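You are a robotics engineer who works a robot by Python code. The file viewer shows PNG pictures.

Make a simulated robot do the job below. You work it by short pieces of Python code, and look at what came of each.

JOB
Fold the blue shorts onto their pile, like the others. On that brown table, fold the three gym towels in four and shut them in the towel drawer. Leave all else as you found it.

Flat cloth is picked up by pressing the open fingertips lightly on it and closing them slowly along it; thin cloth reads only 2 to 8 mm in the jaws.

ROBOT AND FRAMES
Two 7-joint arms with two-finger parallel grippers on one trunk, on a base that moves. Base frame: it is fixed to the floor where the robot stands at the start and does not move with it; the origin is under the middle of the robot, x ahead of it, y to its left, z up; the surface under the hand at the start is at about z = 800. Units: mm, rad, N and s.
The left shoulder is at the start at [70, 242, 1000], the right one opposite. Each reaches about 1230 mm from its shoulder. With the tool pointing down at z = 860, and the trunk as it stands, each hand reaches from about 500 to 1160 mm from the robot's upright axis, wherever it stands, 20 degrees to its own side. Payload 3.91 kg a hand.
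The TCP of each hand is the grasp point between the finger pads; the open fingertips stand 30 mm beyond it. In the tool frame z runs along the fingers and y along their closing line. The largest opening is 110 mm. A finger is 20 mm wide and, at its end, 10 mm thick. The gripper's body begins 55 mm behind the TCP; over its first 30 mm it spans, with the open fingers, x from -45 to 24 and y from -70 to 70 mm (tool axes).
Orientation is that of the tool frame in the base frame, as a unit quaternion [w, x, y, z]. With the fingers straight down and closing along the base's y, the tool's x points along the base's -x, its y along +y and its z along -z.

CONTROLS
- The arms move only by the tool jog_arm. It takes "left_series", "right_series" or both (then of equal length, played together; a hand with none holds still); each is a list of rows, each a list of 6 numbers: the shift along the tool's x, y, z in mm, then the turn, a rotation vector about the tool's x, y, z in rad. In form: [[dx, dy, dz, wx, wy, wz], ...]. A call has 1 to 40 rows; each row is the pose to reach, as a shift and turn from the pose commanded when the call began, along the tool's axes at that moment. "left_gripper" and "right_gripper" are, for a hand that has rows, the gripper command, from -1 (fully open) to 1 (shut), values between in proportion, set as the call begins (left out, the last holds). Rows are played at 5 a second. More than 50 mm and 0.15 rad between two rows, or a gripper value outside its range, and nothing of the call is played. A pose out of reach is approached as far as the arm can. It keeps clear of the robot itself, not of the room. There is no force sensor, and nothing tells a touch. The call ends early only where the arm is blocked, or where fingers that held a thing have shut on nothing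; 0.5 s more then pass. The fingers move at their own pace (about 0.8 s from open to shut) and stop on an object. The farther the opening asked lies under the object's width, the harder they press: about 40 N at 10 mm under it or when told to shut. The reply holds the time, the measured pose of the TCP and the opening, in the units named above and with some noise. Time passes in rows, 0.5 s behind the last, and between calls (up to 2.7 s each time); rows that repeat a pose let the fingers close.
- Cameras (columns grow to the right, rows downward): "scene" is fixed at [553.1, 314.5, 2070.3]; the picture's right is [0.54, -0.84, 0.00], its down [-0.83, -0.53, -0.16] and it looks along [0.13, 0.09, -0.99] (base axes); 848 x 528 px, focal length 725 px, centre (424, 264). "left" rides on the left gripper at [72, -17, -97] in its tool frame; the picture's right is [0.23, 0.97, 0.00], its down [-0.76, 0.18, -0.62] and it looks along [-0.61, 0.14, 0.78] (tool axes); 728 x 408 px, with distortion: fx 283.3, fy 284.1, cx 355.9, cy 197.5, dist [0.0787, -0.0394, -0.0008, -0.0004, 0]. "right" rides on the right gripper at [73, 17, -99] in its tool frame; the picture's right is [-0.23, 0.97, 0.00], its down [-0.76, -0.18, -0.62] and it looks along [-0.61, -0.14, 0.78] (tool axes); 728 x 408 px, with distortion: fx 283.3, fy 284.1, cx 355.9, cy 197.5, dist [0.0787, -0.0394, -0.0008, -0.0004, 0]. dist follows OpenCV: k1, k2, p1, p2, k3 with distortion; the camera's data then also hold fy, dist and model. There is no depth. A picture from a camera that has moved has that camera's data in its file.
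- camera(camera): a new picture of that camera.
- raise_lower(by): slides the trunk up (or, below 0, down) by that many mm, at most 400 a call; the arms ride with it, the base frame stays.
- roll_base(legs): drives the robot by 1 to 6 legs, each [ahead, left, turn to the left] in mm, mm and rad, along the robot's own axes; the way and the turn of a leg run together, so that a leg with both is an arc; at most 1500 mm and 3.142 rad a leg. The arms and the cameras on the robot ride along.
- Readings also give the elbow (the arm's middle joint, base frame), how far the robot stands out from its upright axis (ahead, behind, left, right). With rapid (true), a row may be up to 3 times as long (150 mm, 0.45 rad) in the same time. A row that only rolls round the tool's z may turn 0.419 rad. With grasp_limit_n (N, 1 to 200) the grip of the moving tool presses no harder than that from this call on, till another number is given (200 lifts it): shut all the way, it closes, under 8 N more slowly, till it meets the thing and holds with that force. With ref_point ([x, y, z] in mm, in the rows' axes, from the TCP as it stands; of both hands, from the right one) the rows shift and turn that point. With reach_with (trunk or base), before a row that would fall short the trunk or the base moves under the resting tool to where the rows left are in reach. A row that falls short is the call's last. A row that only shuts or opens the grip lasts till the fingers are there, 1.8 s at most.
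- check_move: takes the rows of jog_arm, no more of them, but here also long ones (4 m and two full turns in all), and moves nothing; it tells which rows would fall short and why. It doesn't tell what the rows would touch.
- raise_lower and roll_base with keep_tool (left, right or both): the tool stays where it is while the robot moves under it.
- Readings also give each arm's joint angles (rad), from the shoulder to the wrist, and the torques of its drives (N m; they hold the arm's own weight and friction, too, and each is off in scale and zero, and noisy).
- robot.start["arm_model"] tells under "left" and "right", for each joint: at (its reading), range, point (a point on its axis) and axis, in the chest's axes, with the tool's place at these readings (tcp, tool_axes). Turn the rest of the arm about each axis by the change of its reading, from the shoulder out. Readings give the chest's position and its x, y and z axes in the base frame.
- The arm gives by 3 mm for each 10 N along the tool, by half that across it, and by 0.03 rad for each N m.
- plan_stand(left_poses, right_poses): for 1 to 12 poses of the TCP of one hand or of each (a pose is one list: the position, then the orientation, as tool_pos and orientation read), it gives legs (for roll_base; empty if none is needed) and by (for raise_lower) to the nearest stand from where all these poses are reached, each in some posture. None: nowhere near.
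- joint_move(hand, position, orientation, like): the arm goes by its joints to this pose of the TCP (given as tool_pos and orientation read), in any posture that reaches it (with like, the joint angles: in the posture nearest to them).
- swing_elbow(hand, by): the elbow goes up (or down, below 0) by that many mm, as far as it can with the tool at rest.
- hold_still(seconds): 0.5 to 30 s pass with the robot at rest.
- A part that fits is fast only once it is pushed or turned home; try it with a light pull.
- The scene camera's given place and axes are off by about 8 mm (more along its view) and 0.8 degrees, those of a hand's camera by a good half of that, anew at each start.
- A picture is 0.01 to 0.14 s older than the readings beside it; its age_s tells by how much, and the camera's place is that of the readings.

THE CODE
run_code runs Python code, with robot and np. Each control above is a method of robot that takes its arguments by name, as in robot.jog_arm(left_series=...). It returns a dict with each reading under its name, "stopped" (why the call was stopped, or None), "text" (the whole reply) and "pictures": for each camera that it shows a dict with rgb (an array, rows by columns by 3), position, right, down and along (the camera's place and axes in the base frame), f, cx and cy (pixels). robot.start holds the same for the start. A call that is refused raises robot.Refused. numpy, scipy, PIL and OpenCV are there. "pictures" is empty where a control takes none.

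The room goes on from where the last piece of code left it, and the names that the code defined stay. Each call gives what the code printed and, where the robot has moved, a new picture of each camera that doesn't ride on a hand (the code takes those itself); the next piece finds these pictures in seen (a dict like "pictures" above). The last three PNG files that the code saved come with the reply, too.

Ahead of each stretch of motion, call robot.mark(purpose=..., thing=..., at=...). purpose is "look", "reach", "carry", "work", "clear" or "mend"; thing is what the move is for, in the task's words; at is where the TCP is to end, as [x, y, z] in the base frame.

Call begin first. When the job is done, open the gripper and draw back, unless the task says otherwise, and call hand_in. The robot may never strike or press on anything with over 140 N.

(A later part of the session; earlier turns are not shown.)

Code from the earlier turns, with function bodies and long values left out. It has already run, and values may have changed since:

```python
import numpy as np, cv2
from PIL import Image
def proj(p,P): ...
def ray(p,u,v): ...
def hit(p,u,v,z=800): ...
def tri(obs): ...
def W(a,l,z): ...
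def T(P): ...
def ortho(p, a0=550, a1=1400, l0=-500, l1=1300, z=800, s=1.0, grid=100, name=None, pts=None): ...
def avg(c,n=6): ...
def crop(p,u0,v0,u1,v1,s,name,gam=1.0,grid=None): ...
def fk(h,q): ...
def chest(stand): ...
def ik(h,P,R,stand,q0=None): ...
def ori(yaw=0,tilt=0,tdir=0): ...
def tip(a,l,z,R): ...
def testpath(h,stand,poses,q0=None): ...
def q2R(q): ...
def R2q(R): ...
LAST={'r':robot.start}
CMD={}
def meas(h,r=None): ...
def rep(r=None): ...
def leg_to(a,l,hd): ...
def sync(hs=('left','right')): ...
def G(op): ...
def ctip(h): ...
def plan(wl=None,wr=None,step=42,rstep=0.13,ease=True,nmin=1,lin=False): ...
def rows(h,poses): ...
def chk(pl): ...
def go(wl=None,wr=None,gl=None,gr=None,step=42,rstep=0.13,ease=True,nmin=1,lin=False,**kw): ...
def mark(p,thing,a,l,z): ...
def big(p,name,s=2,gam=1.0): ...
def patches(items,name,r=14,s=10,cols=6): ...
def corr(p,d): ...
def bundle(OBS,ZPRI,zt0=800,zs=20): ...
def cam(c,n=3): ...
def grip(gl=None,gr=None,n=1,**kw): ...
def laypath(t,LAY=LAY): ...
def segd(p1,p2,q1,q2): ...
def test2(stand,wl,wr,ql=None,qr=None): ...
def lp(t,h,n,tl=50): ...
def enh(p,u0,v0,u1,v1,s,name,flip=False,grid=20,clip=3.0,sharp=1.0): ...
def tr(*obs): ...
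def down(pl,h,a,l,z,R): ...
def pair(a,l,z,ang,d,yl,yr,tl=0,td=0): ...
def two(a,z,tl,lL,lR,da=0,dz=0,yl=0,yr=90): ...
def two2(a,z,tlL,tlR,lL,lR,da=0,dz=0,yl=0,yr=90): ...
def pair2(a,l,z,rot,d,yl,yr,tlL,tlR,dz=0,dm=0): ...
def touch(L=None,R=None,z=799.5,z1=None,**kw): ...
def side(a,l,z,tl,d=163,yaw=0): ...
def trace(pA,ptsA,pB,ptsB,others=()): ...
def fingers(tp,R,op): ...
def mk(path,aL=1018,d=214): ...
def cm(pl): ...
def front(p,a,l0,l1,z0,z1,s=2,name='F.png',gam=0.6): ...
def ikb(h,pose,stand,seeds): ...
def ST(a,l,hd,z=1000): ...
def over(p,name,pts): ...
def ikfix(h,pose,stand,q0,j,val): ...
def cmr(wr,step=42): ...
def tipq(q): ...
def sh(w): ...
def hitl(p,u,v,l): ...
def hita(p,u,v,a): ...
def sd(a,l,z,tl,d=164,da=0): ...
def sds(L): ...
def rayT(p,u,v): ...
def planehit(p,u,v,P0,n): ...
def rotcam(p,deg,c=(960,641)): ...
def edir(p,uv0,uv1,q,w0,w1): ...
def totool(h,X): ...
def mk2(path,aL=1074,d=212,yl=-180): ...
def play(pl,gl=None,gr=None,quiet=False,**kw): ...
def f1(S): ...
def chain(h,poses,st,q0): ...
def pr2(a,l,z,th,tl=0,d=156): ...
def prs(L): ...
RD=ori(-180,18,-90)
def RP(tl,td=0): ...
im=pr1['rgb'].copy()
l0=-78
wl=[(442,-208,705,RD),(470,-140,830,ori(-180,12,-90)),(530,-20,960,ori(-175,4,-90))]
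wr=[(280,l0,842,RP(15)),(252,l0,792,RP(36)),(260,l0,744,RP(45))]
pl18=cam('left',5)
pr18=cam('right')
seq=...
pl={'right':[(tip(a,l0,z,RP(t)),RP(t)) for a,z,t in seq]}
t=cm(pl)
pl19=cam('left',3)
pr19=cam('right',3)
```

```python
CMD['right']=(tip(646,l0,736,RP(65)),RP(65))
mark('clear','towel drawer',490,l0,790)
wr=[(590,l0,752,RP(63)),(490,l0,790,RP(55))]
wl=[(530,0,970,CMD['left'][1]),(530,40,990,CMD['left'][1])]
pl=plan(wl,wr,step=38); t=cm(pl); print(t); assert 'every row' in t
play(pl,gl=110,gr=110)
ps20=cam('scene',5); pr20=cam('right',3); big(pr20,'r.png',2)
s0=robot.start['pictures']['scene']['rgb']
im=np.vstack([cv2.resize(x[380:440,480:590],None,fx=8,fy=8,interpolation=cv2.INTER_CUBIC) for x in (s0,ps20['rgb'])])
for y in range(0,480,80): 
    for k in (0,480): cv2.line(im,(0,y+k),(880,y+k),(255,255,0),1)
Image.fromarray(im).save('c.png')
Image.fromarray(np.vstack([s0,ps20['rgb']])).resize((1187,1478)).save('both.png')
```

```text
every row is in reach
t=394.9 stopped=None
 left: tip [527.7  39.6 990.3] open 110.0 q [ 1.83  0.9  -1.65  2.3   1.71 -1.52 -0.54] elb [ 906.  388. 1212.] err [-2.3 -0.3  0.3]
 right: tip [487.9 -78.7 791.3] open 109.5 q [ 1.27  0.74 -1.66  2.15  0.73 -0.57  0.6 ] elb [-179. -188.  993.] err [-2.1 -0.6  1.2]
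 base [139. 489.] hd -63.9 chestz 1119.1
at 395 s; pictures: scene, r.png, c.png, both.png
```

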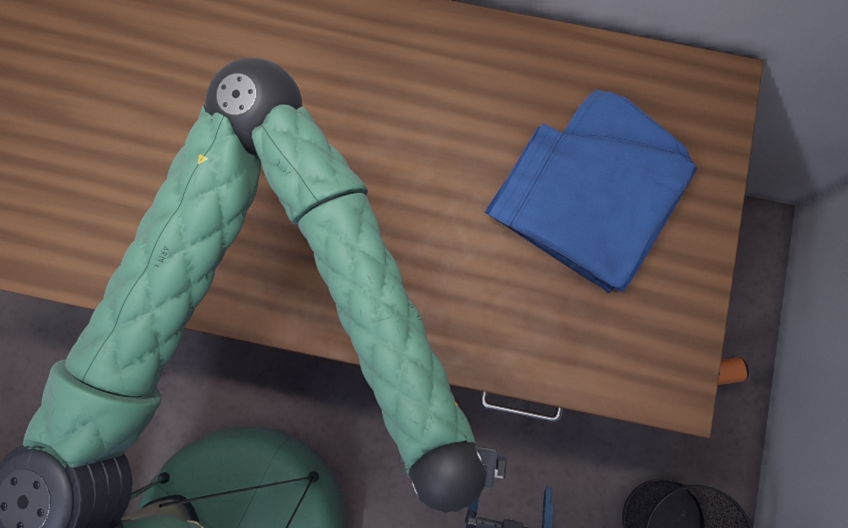

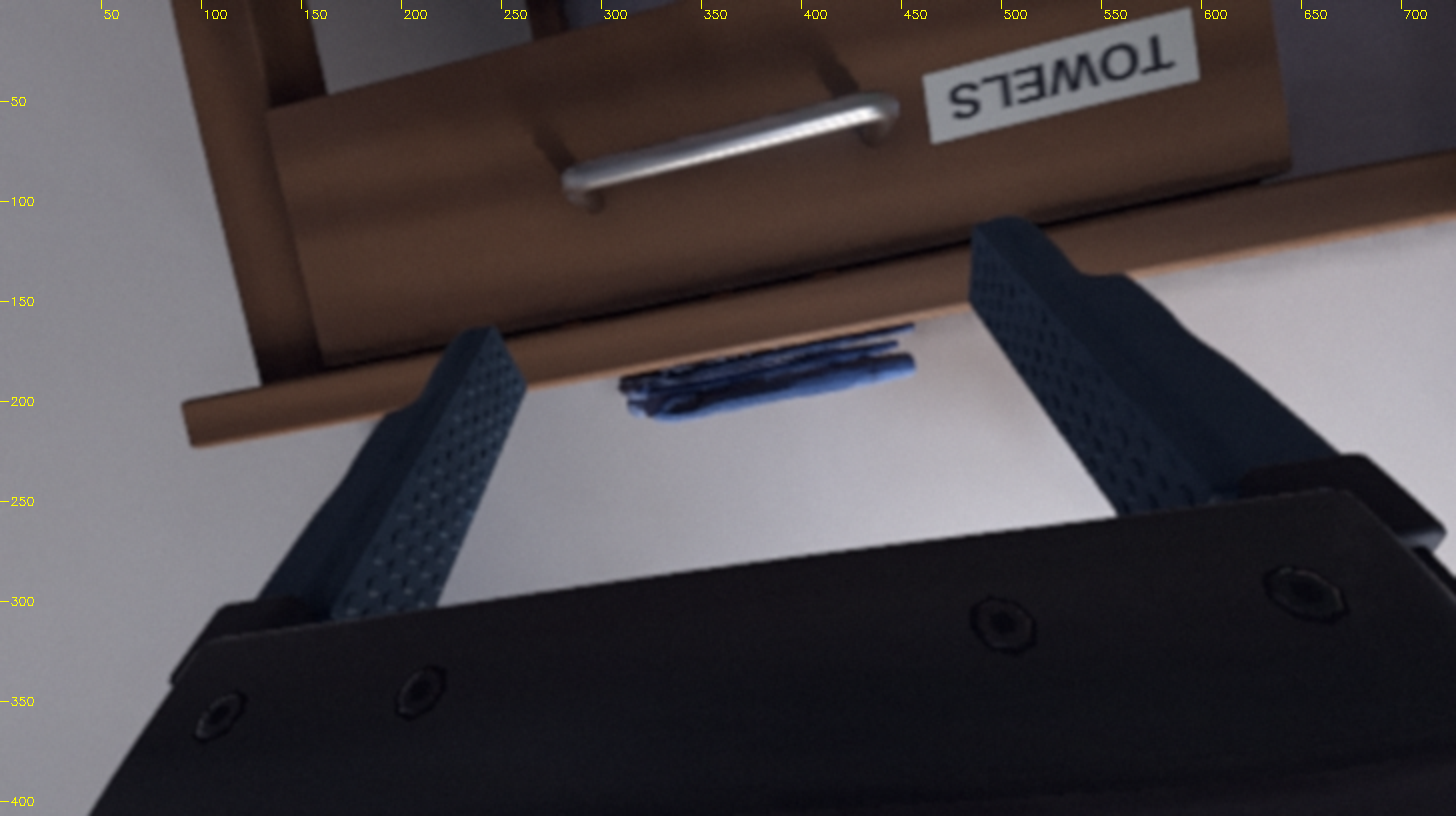

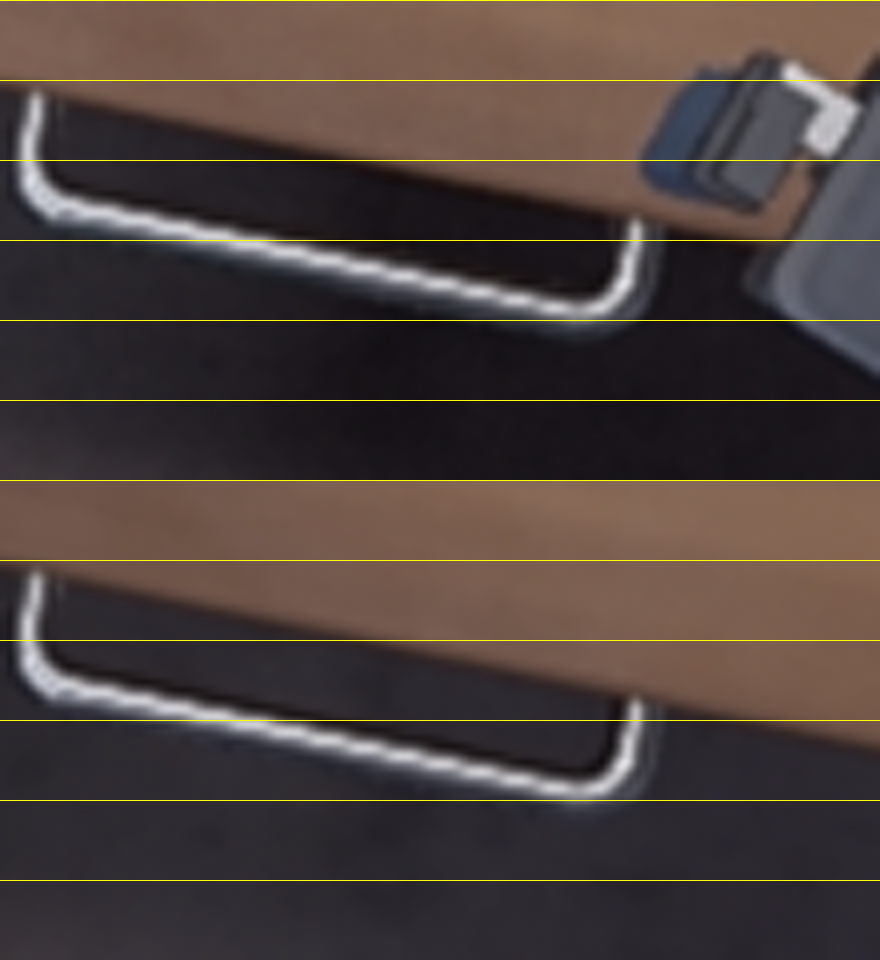

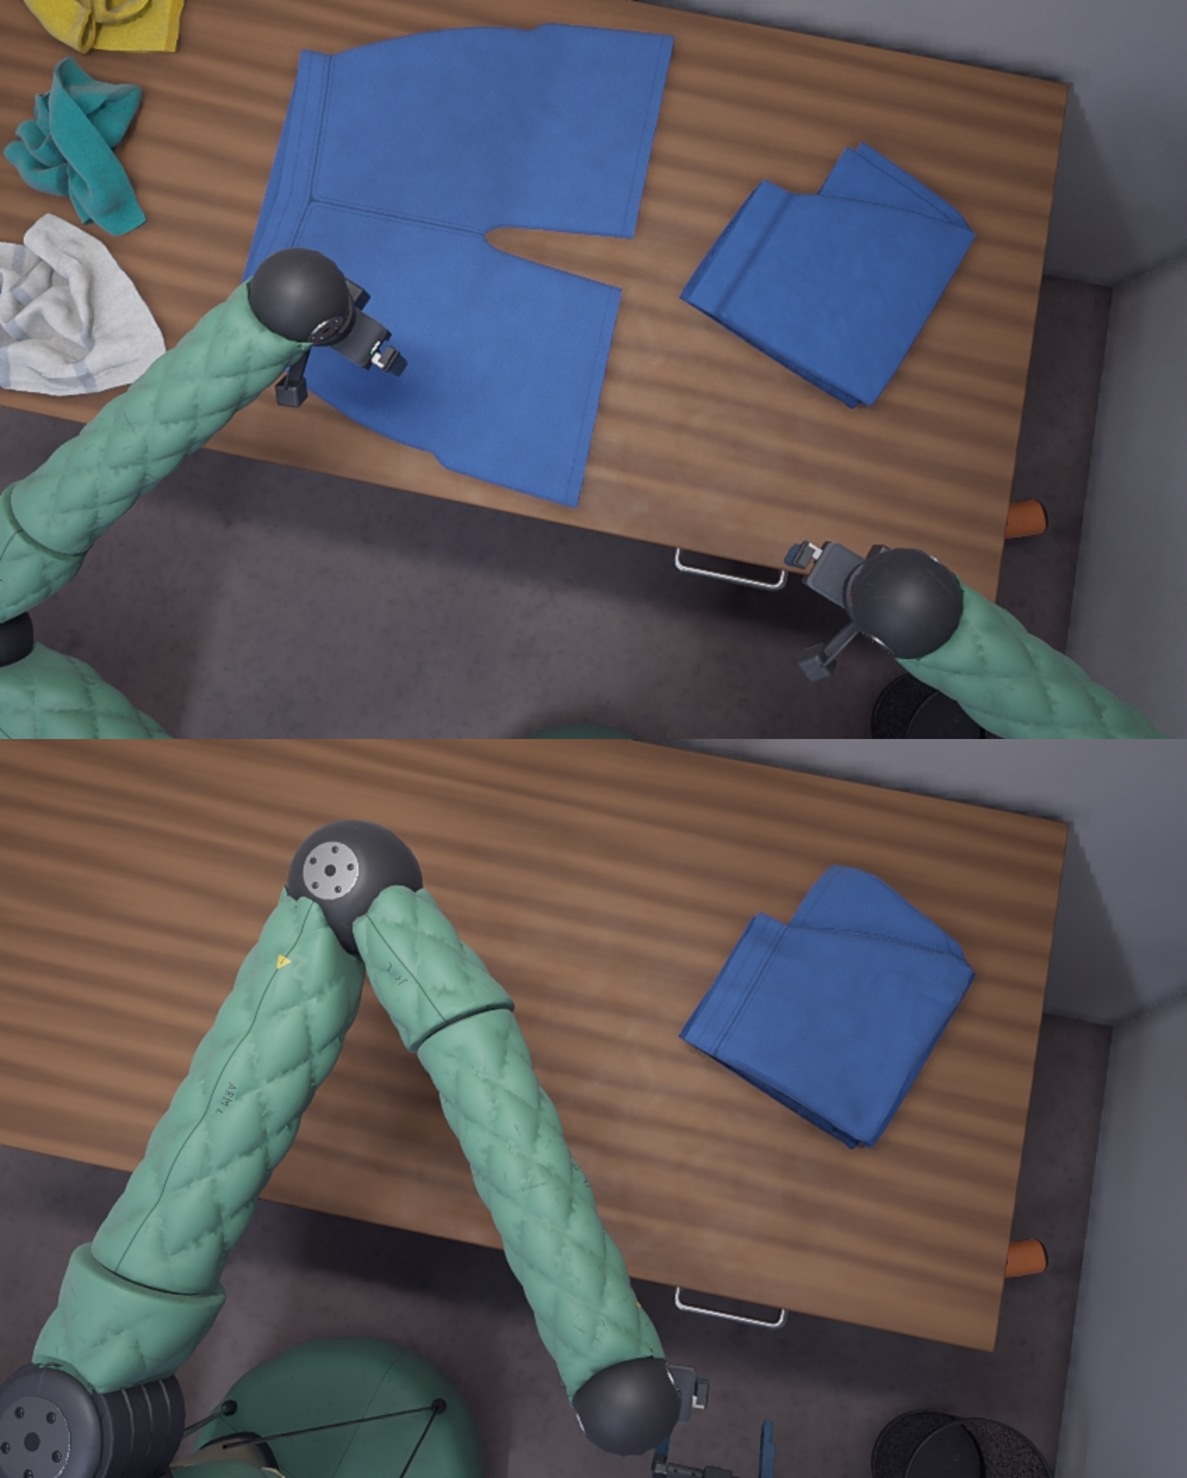

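Request:
hand_in()

```text
Handed in.
```

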